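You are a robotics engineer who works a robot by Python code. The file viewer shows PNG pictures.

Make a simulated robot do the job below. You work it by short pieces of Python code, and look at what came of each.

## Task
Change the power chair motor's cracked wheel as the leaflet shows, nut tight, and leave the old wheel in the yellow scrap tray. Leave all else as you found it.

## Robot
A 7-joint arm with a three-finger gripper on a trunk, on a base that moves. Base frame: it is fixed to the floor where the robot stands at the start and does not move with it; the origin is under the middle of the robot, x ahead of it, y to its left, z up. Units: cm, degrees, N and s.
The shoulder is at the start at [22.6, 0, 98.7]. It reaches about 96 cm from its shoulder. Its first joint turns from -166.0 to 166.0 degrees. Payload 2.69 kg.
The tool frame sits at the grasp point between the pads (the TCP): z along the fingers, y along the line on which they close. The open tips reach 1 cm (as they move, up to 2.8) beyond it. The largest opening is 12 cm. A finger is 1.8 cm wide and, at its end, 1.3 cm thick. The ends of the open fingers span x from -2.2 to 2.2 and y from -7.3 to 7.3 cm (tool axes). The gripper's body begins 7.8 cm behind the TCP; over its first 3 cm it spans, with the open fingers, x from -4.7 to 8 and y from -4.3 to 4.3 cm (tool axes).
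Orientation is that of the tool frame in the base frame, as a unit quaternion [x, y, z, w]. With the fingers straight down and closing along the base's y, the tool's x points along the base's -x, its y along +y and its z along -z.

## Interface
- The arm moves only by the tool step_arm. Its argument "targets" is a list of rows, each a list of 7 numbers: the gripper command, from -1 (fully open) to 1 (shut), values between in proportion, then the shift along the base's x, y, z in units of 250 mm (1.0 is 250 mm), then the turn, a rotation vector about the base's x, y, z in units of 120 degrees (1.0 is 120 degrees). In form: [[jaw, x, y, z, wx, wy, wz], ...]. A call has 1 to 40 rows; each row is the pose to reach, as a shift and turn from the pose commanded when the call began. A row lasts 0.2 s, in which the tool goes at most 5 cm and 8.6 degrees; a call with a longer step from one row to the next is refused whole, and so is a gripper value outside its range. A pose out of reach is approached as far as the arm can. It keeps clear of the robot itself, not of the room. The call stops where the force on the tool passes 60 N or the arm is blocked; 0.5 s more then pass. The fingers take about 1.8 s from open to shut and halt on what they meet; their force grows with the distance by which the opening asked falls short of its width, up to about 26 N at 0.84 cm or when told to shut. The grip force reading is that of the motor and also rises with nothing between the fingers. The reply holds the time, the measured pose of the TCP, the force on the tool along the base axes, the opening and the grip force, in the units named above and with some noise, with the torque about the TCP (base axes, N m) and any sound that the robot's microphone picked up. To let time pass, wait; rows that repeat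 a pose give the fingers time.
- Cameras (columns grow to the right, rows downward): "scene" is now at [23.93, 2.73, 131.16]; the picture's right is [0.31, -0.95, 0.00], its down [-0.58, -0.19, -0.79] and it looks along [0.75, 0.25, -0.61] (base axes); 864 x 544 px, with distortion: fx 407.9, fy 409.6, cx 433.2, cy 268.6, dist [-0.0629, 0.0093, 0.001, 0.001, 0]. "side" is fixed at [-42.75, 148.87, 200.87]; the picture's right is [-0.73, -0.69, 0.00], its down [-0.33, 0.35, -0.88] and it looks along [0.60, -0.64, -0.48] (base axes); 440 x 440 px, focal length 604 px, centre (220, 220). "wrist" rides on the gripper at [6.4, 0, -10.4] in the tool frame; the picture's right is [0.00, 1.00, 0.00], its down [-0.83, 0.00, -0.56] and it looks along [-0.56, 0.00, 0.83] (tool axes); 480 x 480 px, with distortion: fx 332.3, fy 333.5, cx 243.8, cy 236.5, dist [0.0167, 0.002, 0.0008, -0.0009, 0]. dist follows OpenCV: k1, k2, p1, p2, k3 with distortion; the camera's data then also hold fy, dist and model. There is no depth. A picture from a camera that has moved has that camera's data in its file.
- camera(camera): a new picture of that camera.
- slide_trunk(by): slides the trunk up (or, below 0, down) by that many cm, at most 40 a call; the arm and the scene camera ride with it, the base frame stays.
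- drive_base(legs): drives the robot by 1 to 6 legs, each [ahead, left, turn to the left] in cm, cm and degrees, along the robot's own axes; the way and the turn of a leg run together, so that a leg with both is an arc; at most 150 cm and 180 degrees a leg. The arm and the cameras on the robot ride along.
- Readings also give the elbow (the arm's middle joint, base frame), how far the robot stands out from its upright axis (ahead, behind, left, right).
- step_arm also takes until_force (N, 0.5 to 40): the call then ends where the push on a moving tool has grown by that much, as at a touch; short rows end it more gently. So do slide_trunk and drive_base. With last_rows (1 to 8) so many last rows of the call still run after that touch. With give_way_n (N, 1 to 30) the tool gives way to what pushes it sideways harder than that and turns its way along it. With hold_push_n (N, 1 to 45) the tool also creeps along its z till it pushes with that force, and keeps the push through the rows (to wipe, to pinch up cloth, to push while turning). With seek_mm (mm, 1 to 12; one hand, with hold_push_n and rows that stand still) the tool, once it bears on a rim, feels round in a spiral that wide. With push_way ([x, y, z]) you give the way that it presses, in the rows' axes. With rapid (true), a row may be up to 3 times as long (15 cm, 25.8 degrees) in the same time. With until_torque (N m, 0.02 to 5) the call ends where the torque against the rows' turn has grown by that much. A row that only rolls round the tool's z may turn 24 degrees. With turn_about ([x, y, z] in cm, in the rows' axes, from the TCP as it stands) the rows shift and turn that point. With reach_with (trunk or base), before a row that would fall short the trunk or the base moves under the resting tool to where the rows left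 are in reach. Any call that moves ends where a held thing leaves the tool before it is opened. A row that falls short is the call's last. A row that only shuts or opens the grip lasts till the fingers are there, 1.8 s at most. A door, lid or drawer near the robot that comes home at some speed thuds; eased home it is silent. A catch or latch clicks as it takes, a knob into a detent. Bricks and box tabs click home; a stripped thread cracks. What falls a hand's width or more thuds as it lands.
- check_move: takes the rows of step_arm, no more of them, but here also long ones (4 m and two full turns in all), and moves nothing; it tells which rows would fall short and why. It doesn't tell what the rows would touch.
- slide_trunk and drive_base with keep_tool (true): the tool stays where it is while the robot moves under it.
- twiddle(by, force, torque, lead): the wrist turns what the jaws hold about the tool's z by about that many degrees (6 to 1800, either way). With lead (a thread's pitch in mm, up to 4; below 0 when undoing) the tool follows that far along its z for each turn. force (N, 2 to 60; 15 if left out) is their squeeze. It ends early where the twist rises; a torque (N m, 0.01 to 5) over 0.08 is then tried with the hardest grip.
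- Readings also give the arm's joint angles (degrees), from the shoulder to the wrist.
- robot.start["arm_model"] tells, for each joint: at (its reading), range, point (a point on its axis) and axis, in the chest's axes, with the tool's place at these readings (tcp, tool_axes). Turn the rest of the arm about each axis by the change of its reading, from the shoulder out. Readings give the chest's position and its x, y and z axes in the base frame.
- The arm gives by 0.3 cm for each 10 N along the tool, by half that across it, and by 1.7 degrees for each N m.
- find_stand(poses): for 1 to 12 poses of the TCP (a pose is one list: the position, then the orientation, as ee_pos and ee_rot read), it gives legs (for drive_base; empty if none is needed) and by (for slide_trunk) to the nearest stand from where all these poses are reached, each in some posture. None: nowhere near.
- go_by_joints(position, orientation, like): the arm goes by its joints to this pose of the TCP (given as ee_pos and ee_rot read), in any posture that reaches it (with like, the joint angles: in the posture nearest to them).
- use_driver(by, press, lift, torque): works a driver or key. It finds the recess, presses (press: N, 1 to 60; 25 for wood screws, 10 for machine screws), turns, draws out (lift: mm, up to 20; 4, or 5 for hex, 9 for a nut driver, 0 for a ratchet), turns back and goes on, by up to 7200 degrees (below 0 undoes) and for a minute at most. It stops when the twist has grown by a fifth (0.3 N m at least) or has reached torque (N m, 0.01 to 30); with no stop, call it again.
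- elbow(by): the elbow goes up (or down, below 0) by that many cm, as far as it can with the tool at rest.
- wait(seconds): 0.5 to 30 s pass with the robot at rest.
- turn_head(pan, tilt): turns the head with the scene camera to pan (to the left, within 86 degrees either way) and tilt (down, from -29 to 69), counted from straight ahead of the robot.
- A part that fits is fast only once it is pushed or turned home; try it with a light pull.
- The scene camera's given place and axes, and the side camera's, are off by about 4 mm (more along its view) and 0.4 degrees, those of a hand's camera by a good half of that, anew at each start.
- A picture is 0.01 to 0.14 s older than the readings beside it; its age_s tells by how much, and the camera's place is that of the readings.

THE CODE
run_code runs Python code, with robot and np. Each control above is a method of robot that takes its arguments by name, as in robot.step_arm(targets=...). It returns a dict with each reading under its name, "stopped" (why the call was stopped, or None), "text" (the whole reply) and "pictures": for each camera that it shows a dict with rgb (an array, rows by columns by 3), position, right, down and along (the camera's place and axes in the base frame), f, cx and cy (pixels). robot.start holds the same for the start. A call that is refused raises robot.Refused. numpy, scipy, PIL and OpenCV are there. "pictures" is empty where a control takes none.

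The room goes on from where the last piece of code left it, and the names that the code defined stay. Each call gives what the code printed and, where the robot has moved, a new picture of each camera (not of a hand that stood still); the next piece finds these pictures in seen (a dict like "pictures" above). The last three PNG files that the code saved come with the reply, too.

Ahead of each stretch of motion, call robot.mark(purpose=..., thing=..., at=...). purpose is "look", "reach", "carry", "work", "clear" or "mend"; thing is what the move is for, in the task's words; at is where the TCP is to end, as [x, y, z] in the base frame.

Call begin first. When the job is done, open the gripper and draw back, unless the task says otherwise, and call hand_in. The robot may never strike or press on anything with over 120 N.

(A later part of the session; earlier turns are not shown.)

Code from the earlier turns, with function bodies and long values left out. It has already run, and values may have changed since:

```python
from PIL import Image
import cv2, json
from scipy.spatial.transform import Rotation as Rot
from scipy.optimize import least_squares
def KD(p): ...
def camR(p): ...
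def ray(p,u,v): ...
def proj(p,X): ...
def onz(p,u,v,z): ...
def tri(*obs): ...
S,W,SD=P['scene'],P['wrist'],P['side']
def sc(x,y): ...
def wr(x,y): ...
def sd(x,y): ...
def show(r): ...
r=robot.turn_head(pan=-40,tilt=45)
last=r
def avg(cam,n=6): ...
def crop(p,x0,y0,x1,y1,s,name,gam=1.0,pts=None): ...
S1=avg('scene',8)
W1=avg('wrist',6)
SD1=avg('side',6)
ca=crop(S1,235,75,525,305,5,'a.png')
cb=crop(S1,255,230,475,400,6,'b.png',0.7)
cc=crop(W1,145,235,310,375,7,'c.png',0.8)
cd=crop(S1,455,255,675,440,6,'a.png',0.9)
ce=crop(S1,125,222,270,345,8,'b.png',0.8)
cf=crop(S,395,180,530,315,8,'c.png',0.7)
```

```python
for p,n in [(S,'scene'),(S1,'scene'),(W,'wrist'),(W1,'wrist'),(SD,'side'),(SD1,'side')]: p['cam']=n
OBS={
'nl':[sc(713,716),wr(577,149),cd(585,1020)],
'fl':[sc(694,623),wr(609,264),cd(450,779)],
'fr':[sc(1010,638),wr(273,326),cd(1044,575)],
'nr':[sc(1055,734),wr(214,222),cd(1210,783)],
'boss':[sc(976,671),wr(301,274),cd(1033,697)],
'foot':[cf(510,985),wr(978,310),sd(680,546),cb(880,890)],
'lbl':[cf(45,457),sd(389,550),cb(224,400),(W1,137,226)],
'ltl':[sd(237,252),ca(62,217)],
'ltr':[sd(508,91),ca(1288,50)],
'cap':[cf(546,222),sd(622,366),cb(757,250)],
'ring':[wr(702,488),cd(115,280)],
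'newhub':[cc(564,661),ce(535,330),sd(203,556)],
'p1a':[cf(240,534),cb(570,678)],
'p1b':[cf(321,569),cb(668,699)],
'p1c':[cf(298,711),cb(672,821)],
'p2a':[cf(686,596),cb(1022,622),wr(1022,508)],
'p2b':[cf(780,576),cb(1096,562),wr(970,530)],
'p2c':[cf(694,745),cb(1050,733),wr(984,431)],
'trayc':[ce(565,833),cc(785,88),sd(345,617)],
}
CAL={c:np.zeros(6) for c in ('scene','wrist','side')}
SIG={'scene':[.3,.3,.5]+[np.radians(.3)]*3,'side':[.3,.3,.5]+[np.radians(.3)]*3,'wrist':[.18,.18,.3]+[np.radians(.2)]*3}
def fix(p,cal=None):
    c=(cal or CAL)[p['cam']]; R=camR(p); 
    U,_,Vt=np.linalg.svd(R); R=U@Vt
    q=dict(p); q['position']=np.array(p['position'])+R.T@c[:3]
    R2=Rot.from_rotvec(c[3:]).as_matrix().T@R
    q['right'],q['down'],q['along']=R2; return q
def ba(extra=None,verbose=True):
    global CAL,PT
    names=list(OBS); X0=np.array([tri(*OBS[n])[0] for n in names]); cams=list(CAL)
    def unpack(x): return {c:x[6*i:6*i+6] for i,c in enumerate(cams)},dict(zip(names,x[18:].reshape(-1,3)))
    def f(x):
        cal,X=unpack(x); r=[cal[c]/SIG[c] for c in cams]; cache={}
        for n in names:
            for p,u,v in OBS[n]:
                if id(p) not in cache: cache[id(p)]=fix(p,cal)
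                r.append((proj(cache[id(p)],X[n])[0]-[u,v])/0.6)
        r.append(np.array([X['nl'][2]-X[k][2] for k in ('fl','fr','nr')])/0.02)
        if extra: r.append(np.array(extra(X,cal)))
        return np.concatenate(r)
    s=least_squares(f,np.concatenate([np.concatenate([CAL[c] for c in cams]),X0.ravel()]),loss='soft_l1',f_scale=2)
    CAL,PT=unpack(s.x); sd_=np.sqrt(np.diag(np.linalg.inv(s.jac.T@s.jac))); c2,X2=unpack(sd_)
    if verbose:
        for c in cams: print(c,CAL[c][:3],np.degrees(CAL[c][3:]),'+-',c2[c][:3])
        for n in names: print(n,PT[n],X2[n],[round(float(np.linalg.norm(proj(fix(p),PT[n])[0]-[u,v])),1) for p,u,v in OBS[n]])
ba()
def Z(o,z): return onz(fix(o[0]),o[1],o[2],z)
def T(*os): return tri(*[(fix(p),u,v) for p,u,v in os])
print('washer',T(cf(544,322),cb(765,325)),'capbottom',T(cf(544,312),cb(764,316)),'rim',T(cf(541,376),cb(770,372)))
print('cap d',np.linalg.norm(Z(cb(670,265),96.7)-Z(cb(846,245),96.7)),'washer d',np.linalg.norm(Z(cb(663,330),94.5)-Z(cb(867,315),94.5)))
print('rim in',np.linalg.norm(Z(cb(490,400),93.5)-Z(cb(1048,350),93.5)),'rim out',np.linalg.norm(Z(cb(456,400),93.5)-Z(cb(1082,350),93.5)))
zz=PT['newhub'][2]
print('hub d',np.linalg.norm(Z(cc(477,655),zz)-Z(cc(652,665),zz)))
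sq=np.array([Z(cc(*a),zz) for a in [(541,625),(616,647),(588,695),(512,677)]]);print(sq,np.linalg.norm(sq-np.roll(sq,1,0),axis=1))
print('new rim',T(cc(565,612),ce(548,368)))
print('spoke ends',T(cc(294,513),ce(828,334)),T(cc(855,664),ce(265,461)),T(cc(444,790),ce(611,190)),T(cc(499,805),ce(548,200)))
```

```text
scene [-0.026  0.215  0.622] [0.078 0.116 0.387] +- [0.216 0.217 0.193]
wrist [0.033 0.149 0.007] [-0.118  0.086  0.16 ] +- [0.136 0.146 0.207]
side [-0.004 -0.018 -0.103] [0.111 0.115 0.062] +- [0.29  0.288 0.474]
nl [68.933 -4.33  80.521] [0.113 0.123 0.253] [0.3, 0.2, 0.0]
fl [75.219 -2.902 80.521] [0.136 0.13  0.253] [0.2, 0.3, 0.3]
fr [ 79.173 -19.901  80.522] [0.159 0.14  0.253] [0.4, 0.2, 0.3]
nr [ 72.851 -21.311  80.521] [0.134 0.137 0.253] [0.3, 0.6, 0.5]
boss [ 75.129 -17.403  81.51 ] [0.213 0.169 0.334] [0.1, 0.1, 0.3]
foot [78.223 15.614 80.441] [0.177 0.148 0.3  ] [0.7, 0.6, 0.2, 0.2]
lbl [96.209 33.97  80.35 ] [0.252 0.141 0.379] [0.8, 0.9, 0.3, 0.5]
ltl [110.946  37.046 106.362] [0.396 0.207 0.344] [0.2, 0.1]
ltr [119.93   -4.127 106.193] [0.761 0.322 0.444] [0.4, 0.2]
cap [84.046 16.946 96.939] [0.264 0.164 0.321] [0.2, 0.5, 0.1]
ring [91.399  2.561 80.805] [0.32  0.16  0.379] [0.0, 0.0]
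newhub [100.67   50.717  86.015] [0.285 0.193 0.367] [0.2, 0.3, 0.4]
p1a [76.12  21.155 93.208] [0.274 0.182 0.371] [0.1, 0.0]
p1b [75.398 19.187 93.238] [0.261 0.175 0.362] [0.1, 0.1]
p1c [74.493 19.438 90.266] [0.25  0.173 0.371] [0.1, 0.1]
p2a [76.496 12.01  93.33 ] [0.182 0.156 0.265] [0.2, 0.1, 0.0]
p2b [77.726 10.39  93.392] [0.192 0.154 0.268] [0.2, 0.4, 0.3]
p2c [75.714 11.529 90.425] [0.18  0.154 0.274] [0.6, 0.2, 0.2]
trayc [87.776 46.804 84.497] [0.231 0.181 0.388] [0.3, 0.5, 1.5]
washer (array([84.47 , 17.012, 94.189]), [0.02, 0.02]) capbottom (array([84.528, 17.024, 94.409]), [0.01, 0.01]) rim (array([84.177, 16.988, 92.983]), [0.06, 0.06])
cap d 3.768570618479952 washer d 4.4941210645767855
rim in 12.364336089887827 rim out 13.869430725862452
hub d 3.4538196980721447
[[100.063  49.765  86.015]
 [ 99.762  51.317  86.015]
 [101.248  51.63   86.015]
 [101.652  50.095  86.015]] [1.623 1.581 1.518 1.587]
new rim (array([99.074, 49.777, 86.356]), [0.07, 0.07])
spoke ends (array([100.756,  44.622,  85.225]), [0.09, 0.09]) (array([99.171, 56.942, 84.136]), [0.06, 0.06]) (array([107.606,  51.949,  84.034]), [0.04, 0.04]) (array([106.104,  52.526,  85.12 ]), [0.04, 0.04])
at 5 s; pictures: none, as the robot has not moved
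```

```python
R0=Rot.from_quat([0,1,0,0])
def RY(yaw): return Rot.from_euler('z',yaw,degrees=True)*R0
def jaw(o): return float(np.clip(1-o/6,-1,1))
CMD={'p':np.array([74.52,35.87,106.55]),'R':RY(34.55),'o':12.0}
def yawof(q):
    return (Rot.from_quat(q)*R0.inv()).as_euler('zyx',degrees=True)
def brief(r):
    print('t',r['clock'],'pos',r['ee_pos'],'ypr',yawof(r['ee_rot']).round(2),'F',r['wrist_force'],'M',r['torque'],'open',r['opening'],'gf',r['grip_force'],'elb',r['elbow'],'J',r['joint angles'],'stop',r['stopped'])
    known=('clock','ee_pos','ee_rot','wrist_force','torque:','opening','grip_force','joint angles','elbow','trunk travel','robot x','stands out','chest','head pan')
    for l in r['text'].split('\n'):
        if not l.startswith(known): print('   >',l)
def row(p,R,o):
    return [jaw(o)]+list((np.array(p)-CMD['p'])/25)+list(np.degrees((R*CMD['R'].inv()).as_rotvec())/120)
def plan(wps,v=4.2,w=8.0,rad=3.0,ease=True):
    # wps: list of (pos, Rot|yaw|None, opening|None)
    Ps=[CMD['p']];Rs=[CMD['R']];Os=[CMD['o']]
    for p,R,o in wps:
        Ps.append(Ps[-1] if p is None else np.array(p,float)); Rs.append(Rs[-1] if R is None else (R if isinstance(R,Rot) else RY(R))); Os.append(Os[-1] if o is None else o)
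    rv=[np.degrees((R*Rs[0].inv()).as_rotvec()) for R in Rs]
    Y=np.array([np.r_[p,r_,o] for p,r_,o in zip(Ps,rv,Os)])
    dur=[max(np.linalg.norm(d[:3])/v,np.linalg.norm(d[3:6])/w,abs(d[6])/1.3,1e-3) for d in np.diff(Y,axis=0)]
    t=np.r_[0,np.cumsum(dur)]; k=(rad if ease else 0.01)
    n=int(np.ceil(t[-1]+k-1e-6)); ts=np.arange(1,n+1)*(t[-1]+k)/n
    out=[]
    for x in ts:
        xs=x-np.linspace(0,k,25)
        y=np.array([np.interp(xs,t,Y[:,j]).mean() for j in range(7)])
        out.append((y[:3],Rot.from_rotvec(np.radians(y[3:6]))*Rs[0],y[6]))
    return out
def run(poses,hold=0,quiet=False,**kw):
    global last
    poses=list(poses)+[poses[-1]]*hold
    r=robot.step_arm(targets=[[float(a) for a in row(*q)] for q in poses],**kw)
    CMD['p'],CMD['R'],CMD['o']=np.array(poses[-1][0],float),poses[-1][1],float(poses[-1][2])
    if r['stopped'] or 'hold_push_n' in kw or 'give_way_n' in kw: CMD['p']=np.array(r['ee_pos'])
    last=r
    if not quiet: brief(r)
    return r
def go(wps,v=4.2,w=8.0,rad=2.0,hold=0,**kw): return run(plan(wps,v,w,rad),hold,**kw)
def grip(o,n=1): return run([(CMD['p'],CMD['R'],o)]*n)
def look(cam,n=4):
    p=avg(cam,n);p['cam']=cam;return p
robot.mark(purpose='reach',thing='cap',at=[84.2,17,97.6])
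r=go([([84.2,17.0,104],13.3,6.5)])
W2=look('wrist');S2=look('scene')
c1=crop(W2,0,0,480,480,2.5,'a.png',0.8)
c2=crop(S2,290,150,480,380,5,'b.png',0.8)
```

```text
t 7.3 pos [84.06, 16.85, 103.99] ypr [12.97 -0.1   0.13] F [-0.6, 0.1, -0.1] M [-0.04, 0.0, 0.02] open 6.58 gf 0.0 elb [62.6, 44.91, 119.99] J [-26.5, 115.5, 68.0, 110.8, 58.3, 99.3, 109.4] stop None
   > joints allow a turn about the tool's z of: [70.0, -280.0]
at 7 s; pictures: scene, wrist, side, a.png, b.png
```

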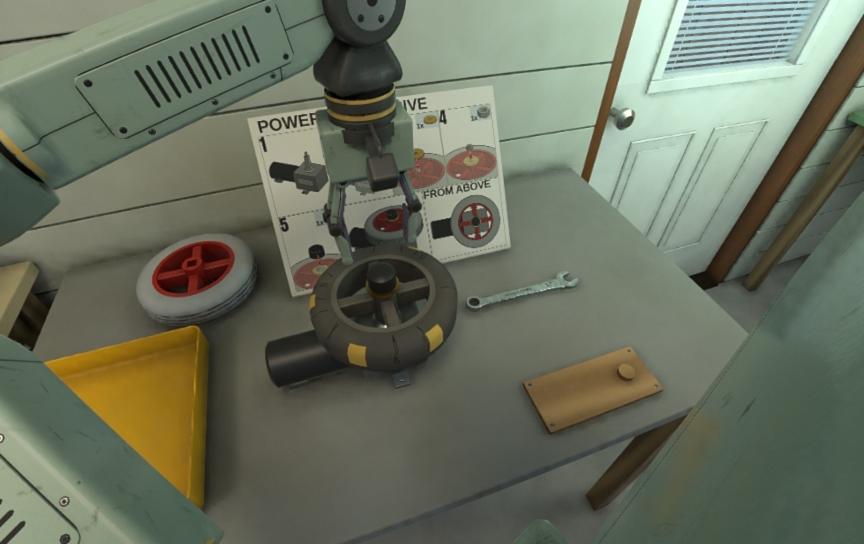

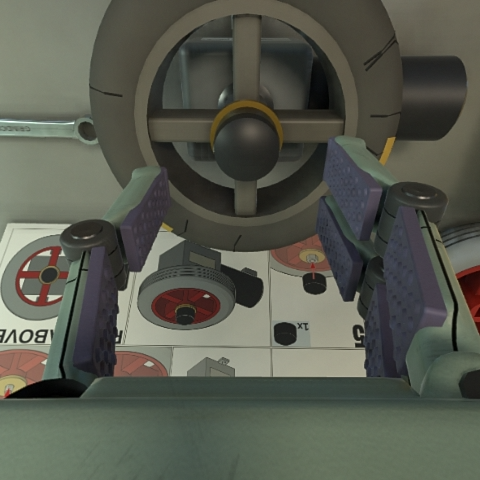

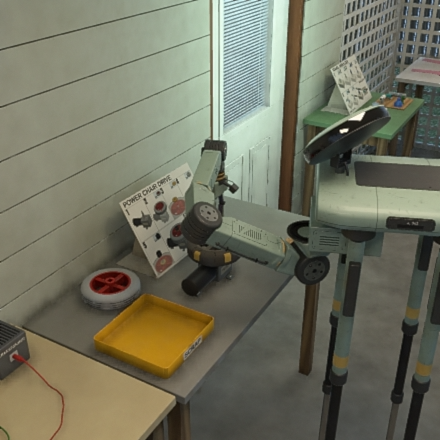

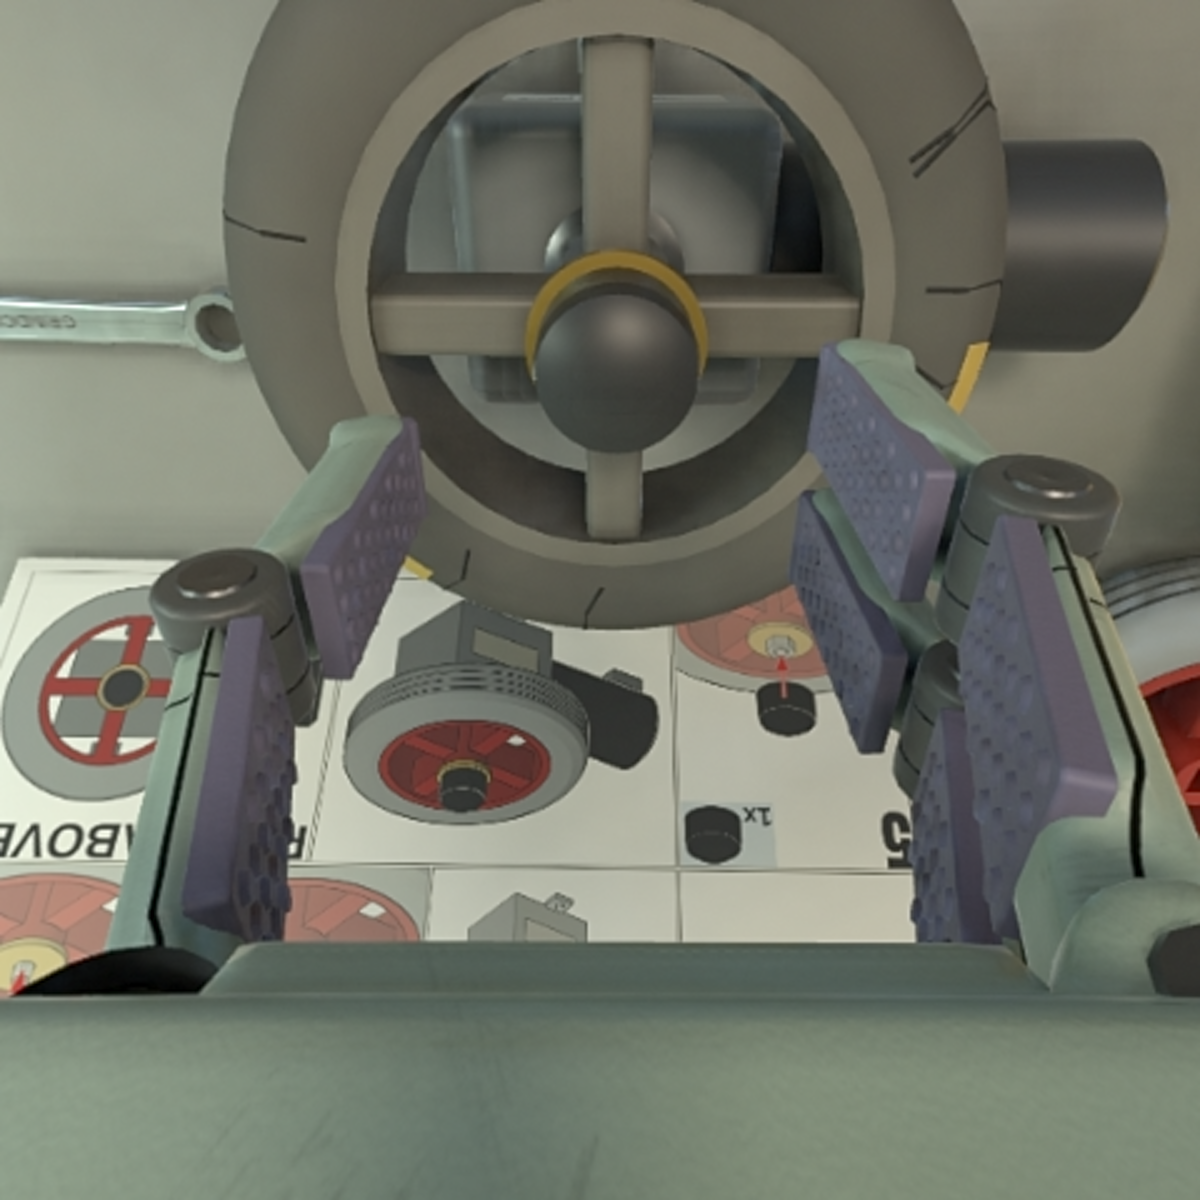

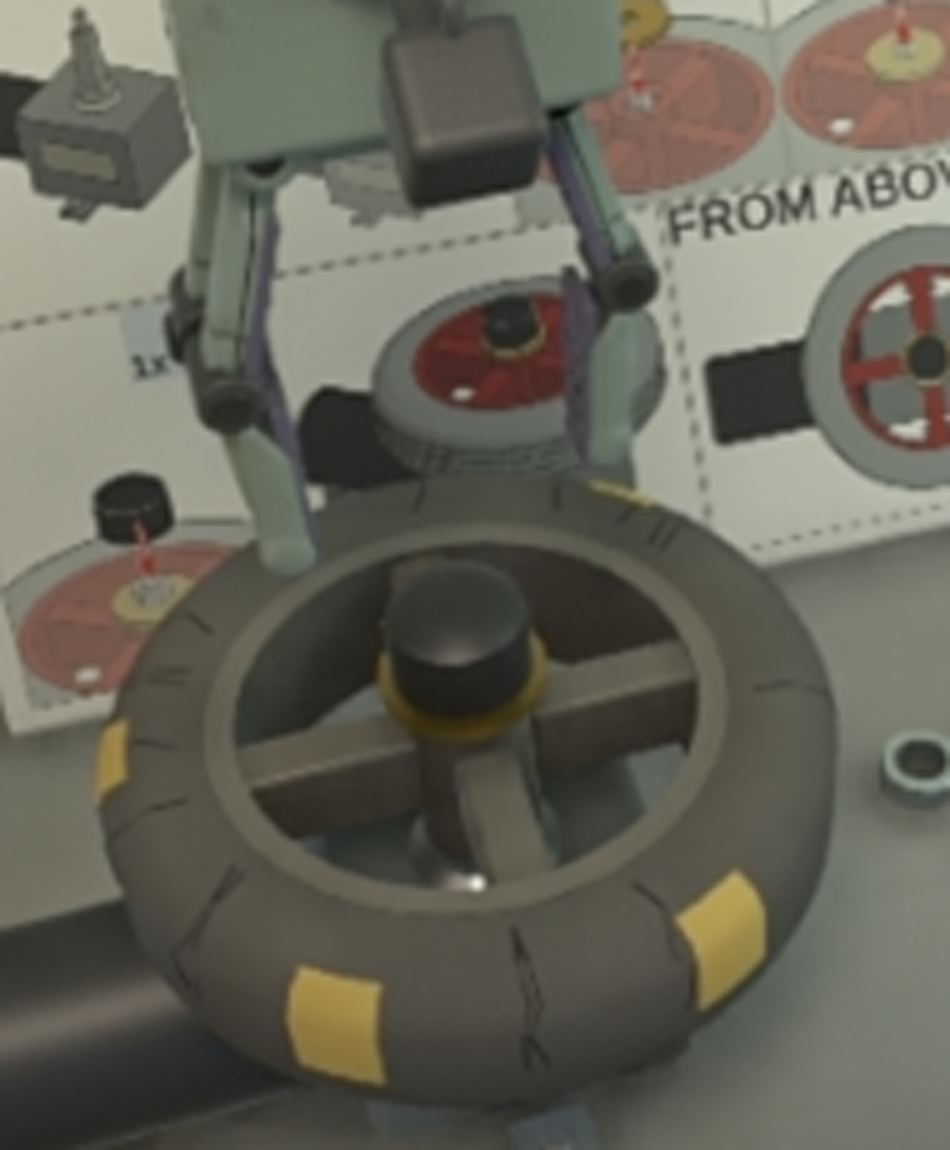

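```python
from scipy.ndimage import map_coordinates, gaussian_filter, gaussian_filter1d
OBS['ring'].append(c1(219,326))
OBS['k1']=[c1(305,240),cb(1114,346),cf(885,428)]
OBS['k2']=[c1(927,291),cb(433,481),cf(213,443)]
OBS['k3']=[c1(603,588),cb(709,131)]
OBS['k4']=[c1(467,550),cb(879,129)]
OBS['lbr']=[c1(18,558),ca(1381,860)]
ba()
# nominal camera in tool frame
Rt=Rot.from_quat([0,1,0,0]).as_matrix()
def toolpose(p):
    # tool pose from the nominal wrist camera pose
    Rc=camR(p);U,_,Vt=np.linalg.svd(Rc);Rc=U@Vt
    s=0.5558;c=np.sqrt(1-s*s)
    Ct=np.array([[0,1,0],[-c,0,-s],[-s,0,c]])
    R=Rc.T@Ct
    return np.array(p['position'])-R@np.array([6.4,0,-10.37]),R
def tray_(o):
    t,R=toolpose(o[0]); a,d=ray(fix(o[0]),o[1],o[2]); return R.T@(a-t),R.T@d
def ontool(o,ax,val):
    a,d=tray_(o); return a+d*(val-a[ax])/d[ax]
print(toolpose(W2), toolpose(W1)[0],toolpose(W)[0])
for uv,x in [((416,420),.9),((427,503),-.9),((822,350),2.2),((808,448),.4),((801,493),-.4),((789,568),-2.2),((327,566),.9),((926,472),2.2)]:
    print(ontool(c1(*uv),0,x))
def edges(p,pts3,nrm3,win=2.5,sig=0.6,sign=None,chan=None):
    q=fix(p); a=proj(q,pts3); 
    tg=np.cross([0,0,1],nrm3); t=proj(q,pts3+0.01*tg)-a; t/=np.linalg.norm(t,axis=1)[:,None]
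    n=np.c_[-t[:,1],t[:,0]]; n*=np.sign(np.sum(n*(proj(q,pts3+0.01*nrm3)-a),1))[:,None]
    s=np.arange(-win-2,win+2.01,0.1); im=np.asarray(p['rgb'],float); out=[];st=[]
    for ai,ni in zip(a,n):
        uv=ai+s[:,None]*ni
        pr=np.array([map_coordinates(im[:,:,c],[uv[:,1],uv[:,0]],order=1,mode='nearest') for c in range(3)])
        g=gaussian_filter1d(pr,sig*10,axis=1,order=1)*10
        g=np.linalg.norm(g,axis=0) if chan is None else np.array(chan)@g
        g[abs(s)>win]=-1e9; i=np.argmax(g); out.append(uv[i]); st.append(g[i] if abs(s[i])<win-.15 else 0)
    return np.array(out),np.array(st)
def circ(c,r,angs):
    a=np.radians(angs); n=np.c_[np.cos(a),np.sin(a),0*a]; return np.array(c)+r*n,n
def fitcircle(views,c,r,fixz=False,fixr=False,win=2.5,chan=None,it=3,minst=2):
    x=np.r_[c,r].astype(float); x0=x.copy()
    for k in range(it):
        E=[]
        for p,angs in views:
            e,st=edges(p,*circ(x[:3],x[3],np.array(angs,float)),win=win,chan=chan); e=e[st>minst]; q=fix(p)
            E.append((q,np.array([ray(q,*a)[1] for a in e])))
        def f(x):
            r_=[]
            for q,d in E:
                o=q['position']; L=(x[2]-o[2])/d[:,2]; X=o+d*L[:,None]
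                r_.append((np.linalg.norm(X[:,:2]-x[:2],axis=1)-x[3])/L*q['f'])
            r_.append([(x[2]-x0[2])*(1e3 if fixz else 1e-3),(x[3]-x0[3])*(1e3 if fixr else 1e-3)])
            return np.concatenate(r_)
        s=least_squares(f,x,loss='soft_l1',f_scale=.3); x=s.x
    return x,round(float(np.median(abs(s.fun))),2),len(s.fun)-2
A=lambda *r_: np.concatenate([np.arange(a,b,4.) for a,b in r_])
print('rim out',fitcircle([(W2,A((-10,35),(110,175),(212,305))),(S1,A((0,360))),(S,A((45,340)))],[84.3,17,93.3],6.9,chan=[-1,-1,-1],win=4,it=5))
print('washer',fitcircle([(W2,A((95,290))),(S1,A((70,130),(240,310)))],[84.3,17,94.3],2.2,chan=[-1,0,1],win=3,it=5))
print('cap',T(c1(618,373),cb(757,252),cf(546,226)))
```

```text
scene [0.099 0.351 0.566] [0.266 0.009 0.357] +- [0.174 0.219 0.185]
wrist [0.022 0.177 0.037] [-0.205  0.12   0.122] +- [0.133 0.149 0.206]
side [-0.    -0.018 -0.156] [0.137 0.12  0.081] +- [0.29  0.289 0.478]
nl [68.947 -4.319 80.656] [0.11  0.115 0.251] [0.4, 0.2, 0.1]
fl [75.224 -2.888 80.656] [0.132 0.12  0.252] [0.2, 0.3, 0.3]
fr [ 79.189 -19.838  80.657] [0.15  0.137 0.252] [0.4, 0.2, 0.3]
nr [ 72.875 -21.246  80.655] [0.128 0.136 0.252] [0.4, 0.7, 0.6]
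boss [ 75.144 -17.349  81.641] [0.213 0.166 0.336] [0.2, 0.2, 0.4]
foot [78.228 15.596 80.549] [0.175 0.128 0.299] [0.9, 0.6, 0.2, 0.2]
lbl [96.202 34.013 80.497] [0.243 0.129 0.362] [0.6, 0.8, 0.1, 0.3]
ltl [110.877  37.07  106.524] [0.39  0.189 0.333] [0.2, 0.1]
ltr [119.836  -4.079 106.394] [0.754 0.296 0.43 ] [0.5, 0.2]
cap [83.969 16.928 97.077] [0.264 0.137 0.313] [0.1, 0.5, 0.1]
ring [91.2    2.552 81.117] [0.132 0.134 0.285] [0.2, 0.4, 0.2]
newhub [100.627  50.728  86.161] [0.281 0.183 0.359] [0.2, 0.3, 0.4]
p1a [75.975 21.094 93.42 ] [0.272 0.153 0.365] [0.1, 0.1]
p1b [75.263 19.133 93.44 ] [0.259 0.145 0.356] [0.2, 0.1]
p1c [74.375 19.386 90.47 ] [0.247 0.145 0.365] [0.1, 0.0]
p2a [76.463 11.978 93.427] [0.179 0.13  0.265] [0.3, 0.2, 0.1]
p2b [77.69  10.363 93.493] [0.187 0.129 0.268] [0.0, 0.4, 0.3]
p2c [75.687 11.499 90.53 ] [0.176 0.129 0.273] [0.4, 0.2, 0.2]
trayc [87.796 46.831 84.57 ] [0.228 0.177 0.374] [0.3, 0.6, 1.5]
k1 [83.749  9.304 93.48 ] [0.107 0.122 0.269] [0.0, 0.2, 0.2]
k2 [81.543 24.271 92.986] [0.108 0.145 0.324] [0.3, 1.4, 7.5]
k3 [91.589 18.317 93.709] [0.265 0.128 0.422] [0.1, 0.2]
k4 [91.142 14.174 93.797] [0.258 0.122 0.42 ] [0.1, 0.2]
lbr [104.93   -7.187  80.526] [0.364 0.282 0.474] [0.0, 0.1]
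(array([ 84.11 ,  16.716, 103.979]), array([[-0.973, -0.23 ,  0.005],
       [-0.23 ,  0.973, -0.002],
       [-0.004, -0.003, -1.   ]])) [ 74.602  35.756 106.608] [ 57.32   -2.972 102.1  ]
[ 0.9   -3.152  2.558]
[-0.9   -3.284  3.056]
[2.2   3.28  2.103]
[0.4   3.394 2.54 ]
[-0.4    3.362  2.454]
[-2.2    3.447  2.877]
[ 0.9   -3.36  -1.952]
[ 2.2    3.524 -2.107]
rim out (array([84.219, 16.981, 93.362,  6.976]), 0.22, 215)
washer (array([84.249, 16.947, 94.426,  2.225]), 0.2, 81)
cap (array([83.963, 16.921, 96.979]), [0.02, 0.03, 0.02])
at 7 s; pictures: none, as the robot has not moved
```

```python
OBS['k2']=OBS['k2'][:2]
for i in range(5):
    rr=robot.camera(camera='wrist');p=rr['pictures']['wrist']; t,R=toolpose(p); print(t,yawof(Rot.from_matrix(R).as_quat()),p['position'],p['right'])
print(rr['text'],rr['taken'])
for p in (W,W1,seen['wrist']):
    t,R=toolpose(p); print(t,yawof(Rot.from_matrix(R).as_quat()))
AM=robot.start['arm_model']
def fk(r):
    q=np.array(r['joint angles'])-AM['at']; p=np.array(AM['tcp']);R=np.array(AM['tool_axes']).T
    for i in range(6,-1,-1):
        Q=Rot.from_rotvec(np.radians(q[i])*np.array(AM['axis'][i])).as_matrix(); p=Q@(p-AM['point'][i])+AM['point'][i];R=Q@R
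    C=np.array(r['chest axes']).T
    return C@p+r['chest position'],yawof(Rot.from_matrix(C@R).as_quat())
print(fk(last)); print(last['text']); print(last['pictures'].keys())
```

```text
[ 84.11   16.716 103.979] [13.295 -0.283 -0.087] [ 77.83  15.26 114.32] [-0.23   0.973 -0.003]
[ 84.11   16.716 103.979] [13.295 -0.283 -0.087] [ 77.83  15.26 114.32] [-0.23   0.973 -0.003]
[ 84.11   16.716 103.979] [13.295 -0.283 -0.087] [ 77.83  15.26 114.32] [-0.23   0.973 -0.003]
[ 84.11   16.716 103.979] [13.295 -0.283 -0.087] [ 77.83  15.26 114.32] [-0.23   0.973 -0.003]
[ 84.11   16.716 103.979] [13.295 -0.283 -0.087] [ 77.83  15.26 114.32] [-0.23   0.973 -0.003]
taken 
[ 57.32   -2.972 102.1  ] [ 0.264 -0.002 -0.121]
[ 74.602  35.756 106.608] [34.624 -0.087 -0.   ]
[ 84.11   16.716 103.979] [13.295 -0.283 -0.087]
(array([ 84.096,  16.72 , 104.098]), array([13.044, -0.282,  0.058]))
clock: 7.3
ee_pos: [84.06, 16.85, 103.99]
ee_rot: [-0.113, 0.994, 0.001, 0.001]
wrist_force: [-0.6, 0.1, -0.1]
torque: [-0.04, 0.0, 0.02]
opening: 6.58
grip_force: 0.0
joint angles: [-26.5, 115.5, 68.0, 110.8, 58.3, 99.3, 109.4]
elbow: [62.6, 44.91, 119.99]
joints allow a turn about the tool's z of: [70.0, -280.0]
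trunk travel left (down, up): [-60.8, 0.5]
robot x, y, heading: [25.43, 6.04, 34.6]
stands out: [61.4, 30.6, 30.6, 30.6]
chest position: [35.97, 12.85, 103.22]
chest axes: [[0.8248, 0.5654, 0.0], [-0.5654, 0.8248, 0.0], [0.0, 0.0, 1.0]]
head pan, tilt: [-39.9, 44.9]
dict_keys([])
at 7 s; pictures: none, as the robot has not moved
```

```python
CMD['p']=np.array([84.1,16.82,104.0]); CMD['R']=RY(13.1)
AX=np.array([84.23,16.96])
robot.mark(purpose='reach',thing='cap',at=[84.23,16.96,97.8])
r=go([([AX[0],AX[1],97.8],13.2,5.0)],v=3)
r=grip(0)
W3=look('wrist');S3=look('scene')
print(toolpose(W3)[0],fk(r))
c1=crop(W3,120,80,380,340,4,'a.png',0.8)
c2=crop(S3,310,190,460,340,6,'b.png',0.8)
```

```text
t 8.8 pos [84.34, 17.15, 97.89] ypr [12.97  0.01  0.11] F [0.3, 0.6, 0.2] M [0.0, 0.0, -0.01] open 5.11 gf 0.1 elb [63.36, 46.17, 117.33] J [-26.7, 111.2, 73.7, 116.1, 63.8, 94.5, 108.0] stop None
   > joints allow a turn about the tool's z of: [70.0, -280.0]
t 9.5 pos [84.34, 17.02, 97.77] ypr [12.97 -0.03 -0.23] F [0.9, -3.4, 0.5] M [0.02, -0.01, -0.01] open 3.71 gf 25.8 elb [63.26, 46.02, 117.15] J [-26.7, 111.1, 73.7, 116.0, 63.8, 94.3, 108.1] stop None
   > mean force: [0.18, -1.6, -0.16]
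   > joints allow a turn about the tool's z of: [70.0, -280.0]
[84.399 16.941 98.   ] (array([84.381, 16.856, 97.91 ]), array([12.93 ,  0.026, -0.185]))
at 10 s; pictures: scene, wrist, side, a.png, b.png
```

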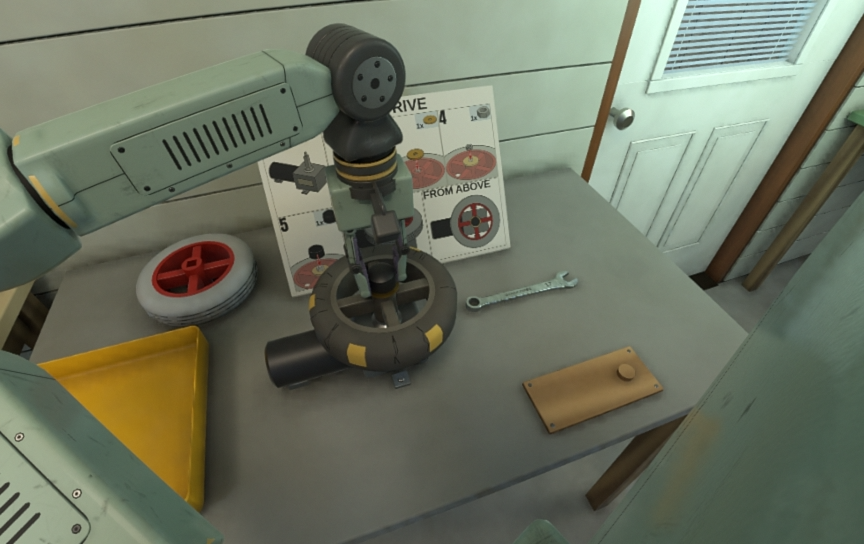

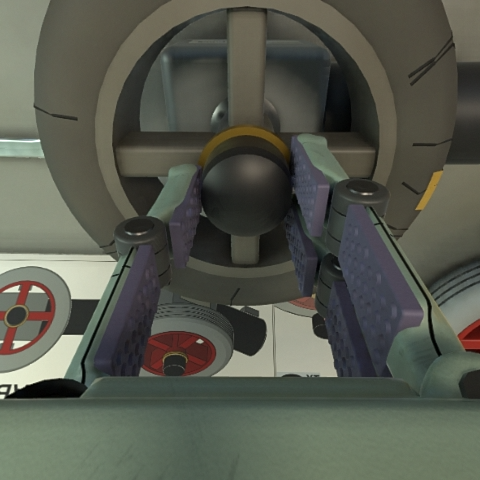

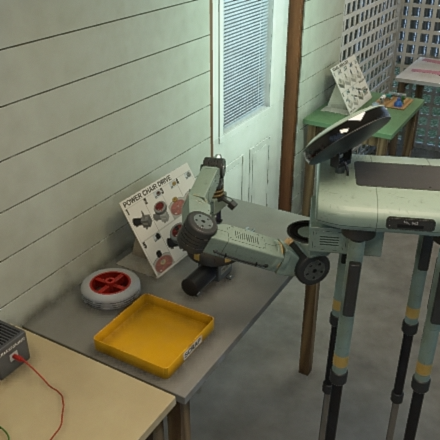

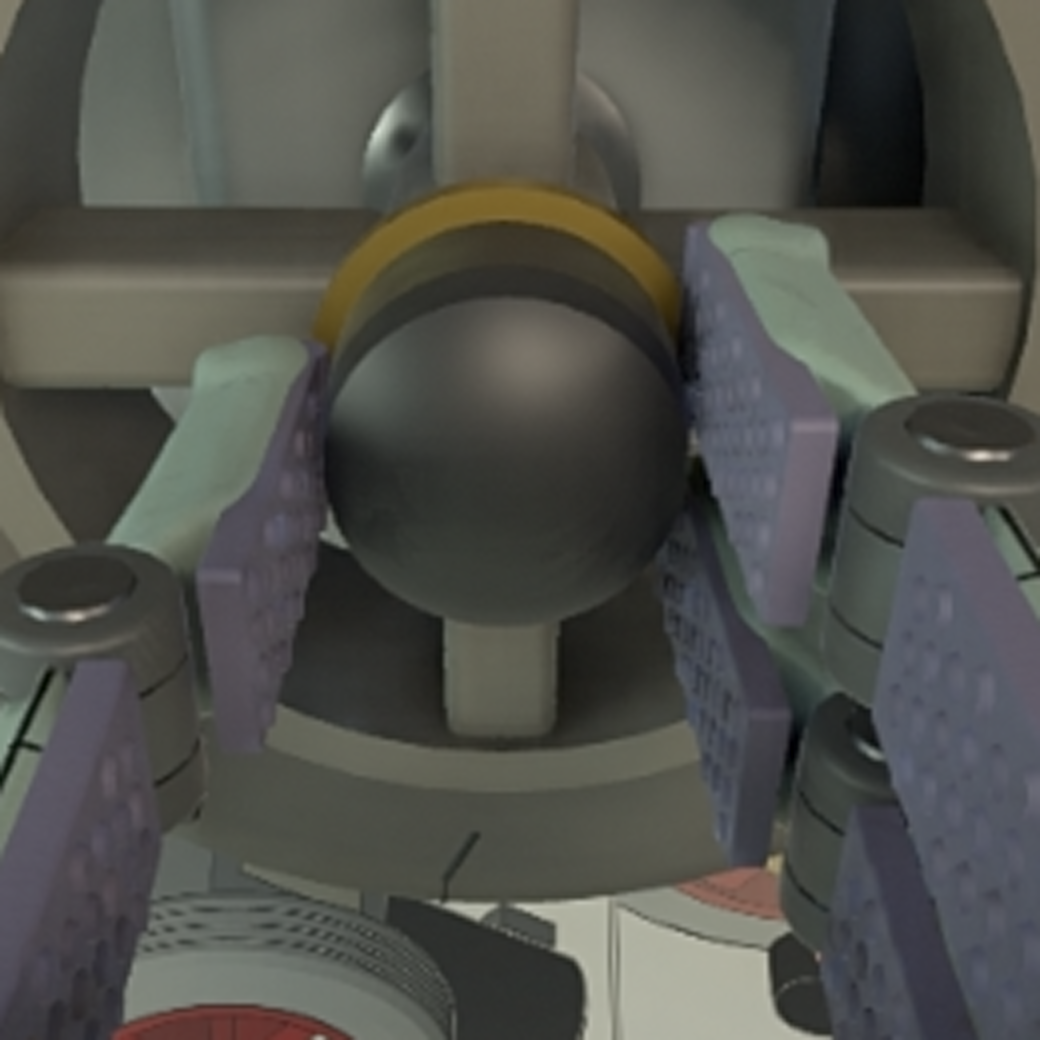

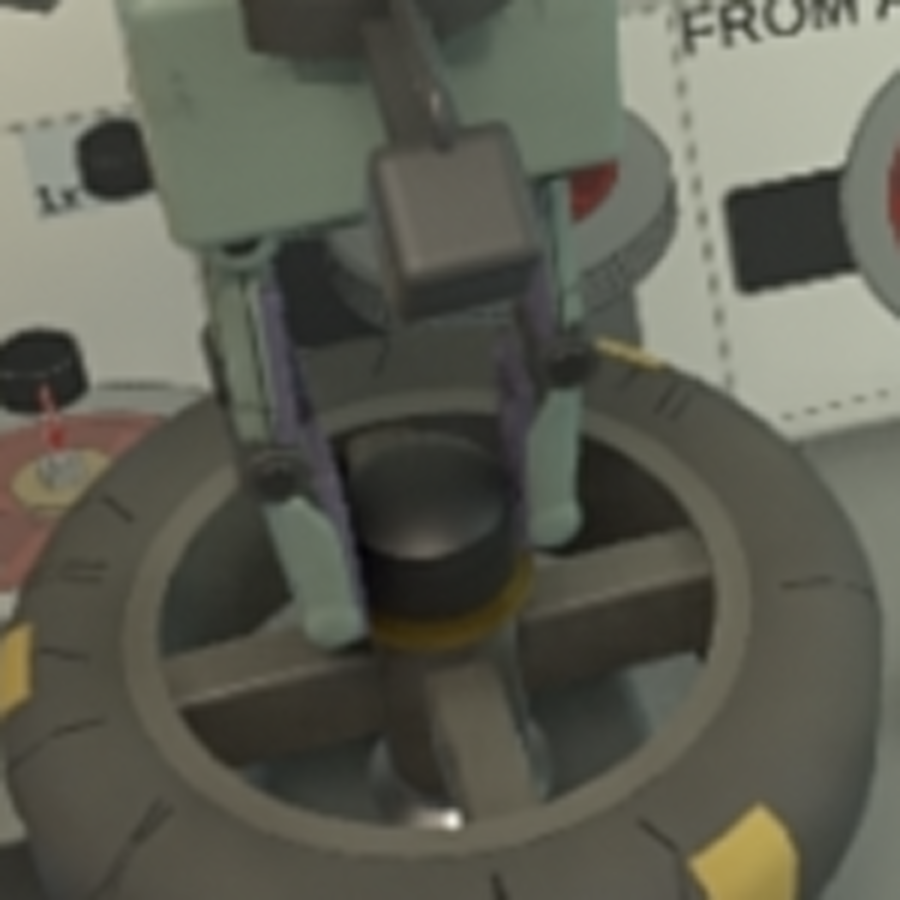

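```python
CMD['p']=np.array([84.33,17.12,97.8]); CMD['R']=RY(13.1)
robot.mark(purpose='work',thing='cap',at=[84.3,16.95,101.8])
r=go([([84.3,16.95,98.2],None,None),([84.3,16.95,101.8],None,None)],v=0.7,rad=1)
W4=look('wrist');S4=look('scene')
c1=crop(W4,120,60,380,320,4,'a.png',0.8)
c2=crop(S4,310,190,460,340,6,'b.png',0.8)
```

```text
t 11.3 pos [84.22, 16.85, 101.86] ypr [12.97 -0.01 -0.11] F [-0.2, -0.2, 0.4] M [-0.01, 0.0, -0.03] open 3.71 gf 25.8 elb [62.89, 45.4, 118.71] J [-26.4, 113.5, 69.8, 112.5, 60.3, 98.0, 108.9] stop None
   > joints allow a turn about the tool's z of: [70.0, -280.0]
   > heard: pop
at 11 s; pictures: scene, wrist, side, a.png, b.png
```

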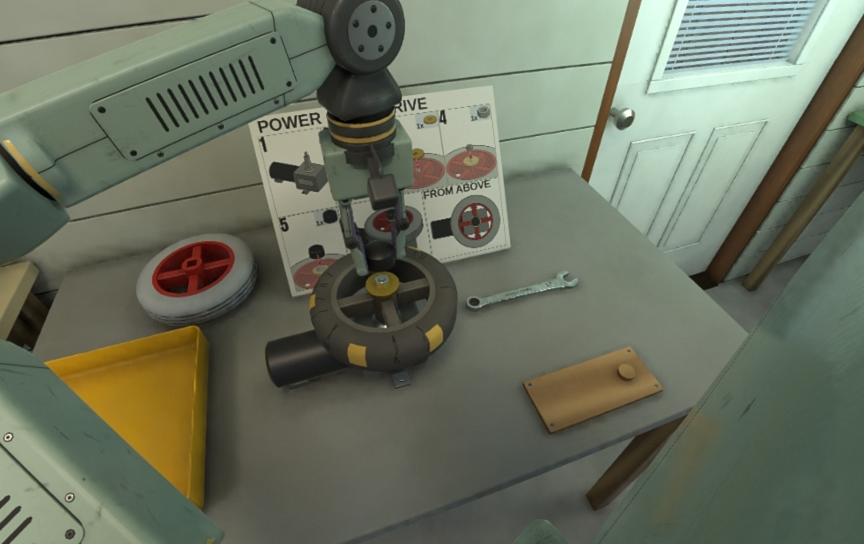

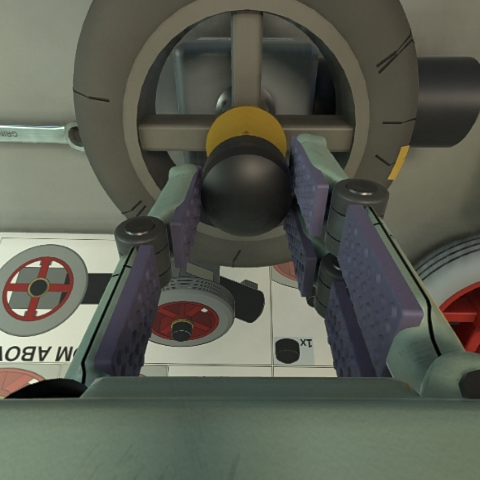

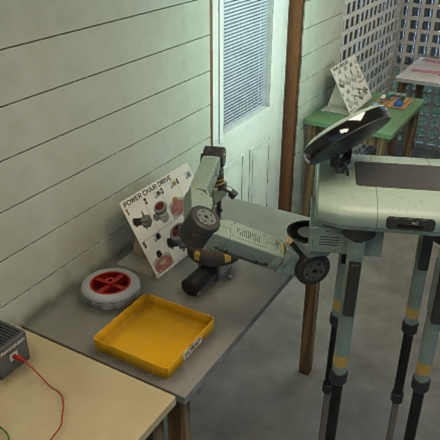

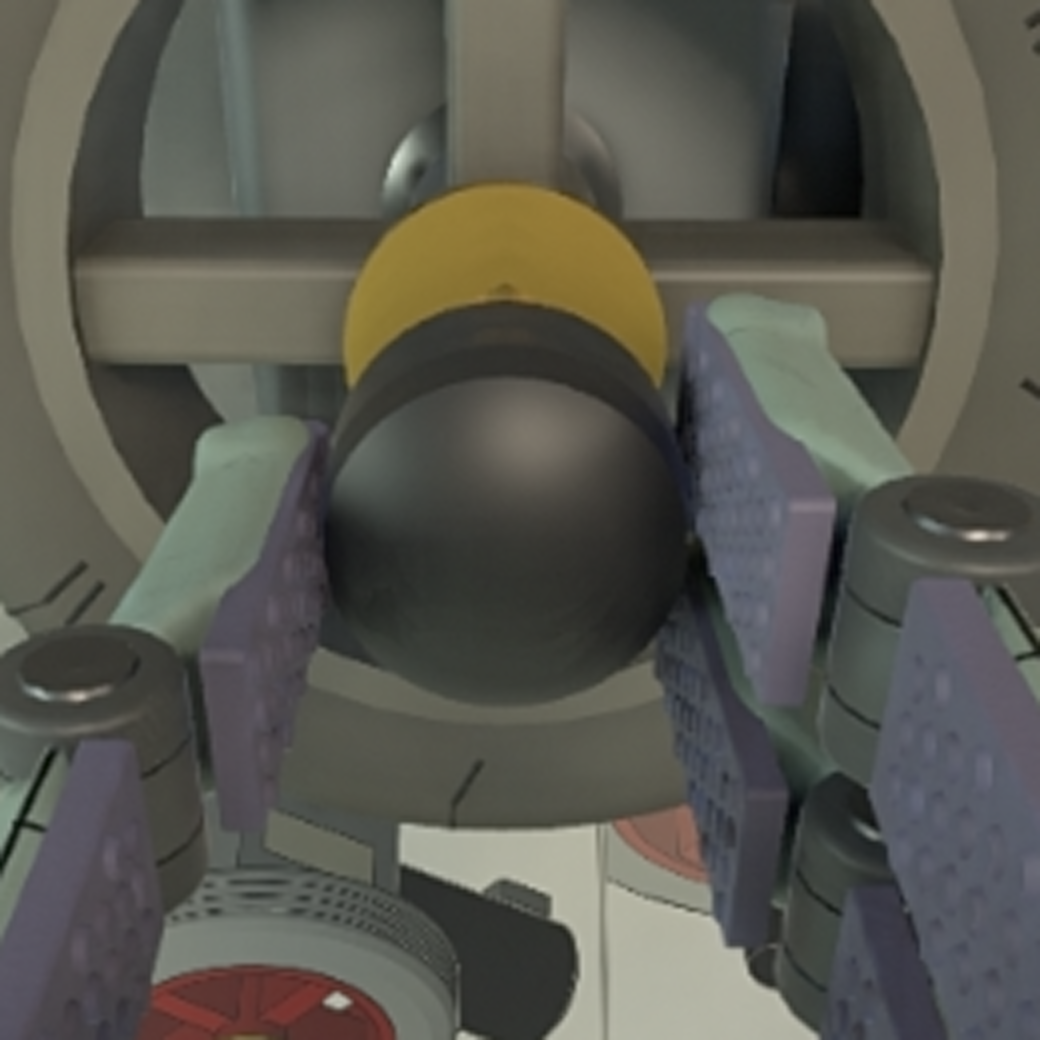

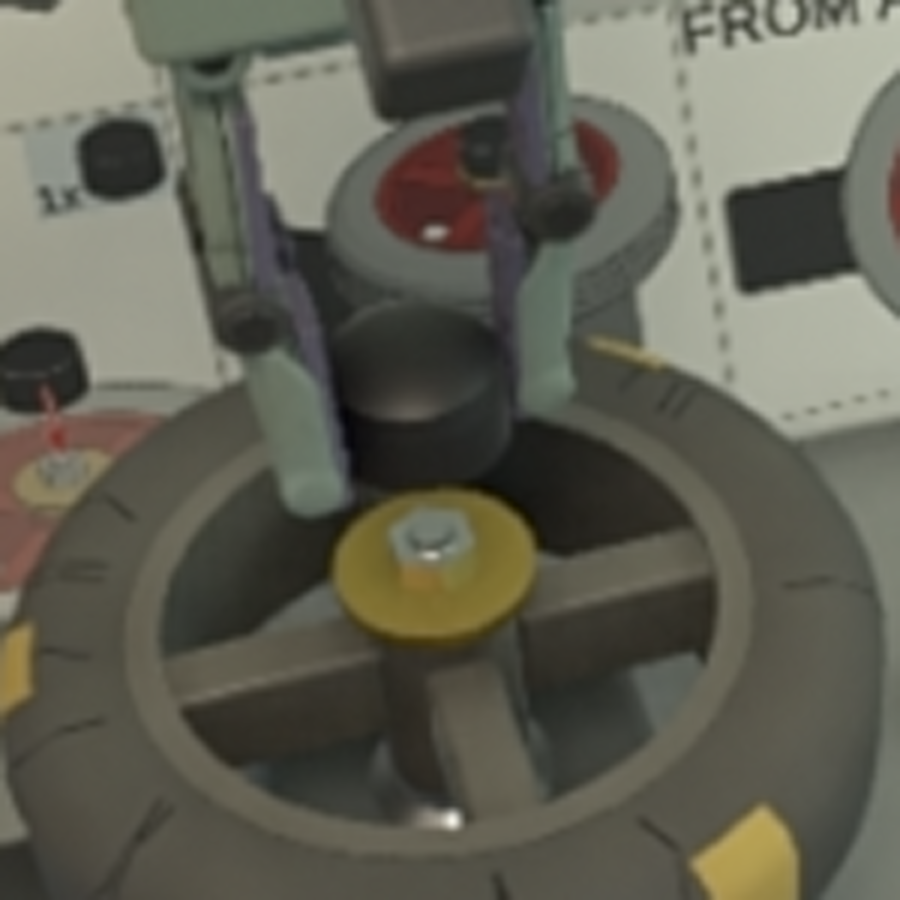

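```python
CAPXY=np.array([72.7,-6.2])
robot.mark(purpose='carry',thing='cap',at=[72.7,-6.2,84.0])
r=go([([74.5,-2.5,98.5],42,None),([72.7,-6.2,90],55,None),([72.7,-6.2,85.0],58,None)])
r=go([([72.7,-6.2,83.2],None,None)],v=0.2,rad=0.01,until_force=2.5)
W5=look('wrist');S5=look('scene',8)
c1=crop(W5,0,0,480,400,2.5,'a.png',0.8)
c2=crop(S5,357,262,407,305,20,'b.png',0.9)
```

```text
t 13.9 pos [72.71, -6.26, 84.86] ypr [58.25  0.14 -0.21] F [0.0, -0.5, 0.4] M [0.04, 0.03, 0.0] open 3.71 gf 25.9 elb [77.47, 29.63, 111.58] J [10.6, 103.1, 87.4, 127.4, 78.0, 83.8, 18.5] stop None
   > joints allow a turn about the tool's z of: [150.0, -190.0]
t 16.0 pos [72.66, -6.28, 83.91] ypr [58.15  0.2  -0.11] F [-1.0, 0.0, 0.2] M [0.02, -0.03, -0.02] open 3.71 gf 26.0 elb [77.96, 29.46, 111.26] J [10.8, 102.5, 88.8, 127.7, 79.3, 83.1, 18.2] stop stopped in row 8: the force on the tool changed by as much as was asked; the commanded pose now lies on the row's line, as far along as the tool got
   > joints allow a turn about the tool's z of: [150.0, -190.0]
   > stopped in row 8: the force on the tool changed by as much as was asked; the commanded pose now lies on the row's line, as far along as the tool got
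at 16 s; pictures: scene, wrist, side, a.png, b.png
```

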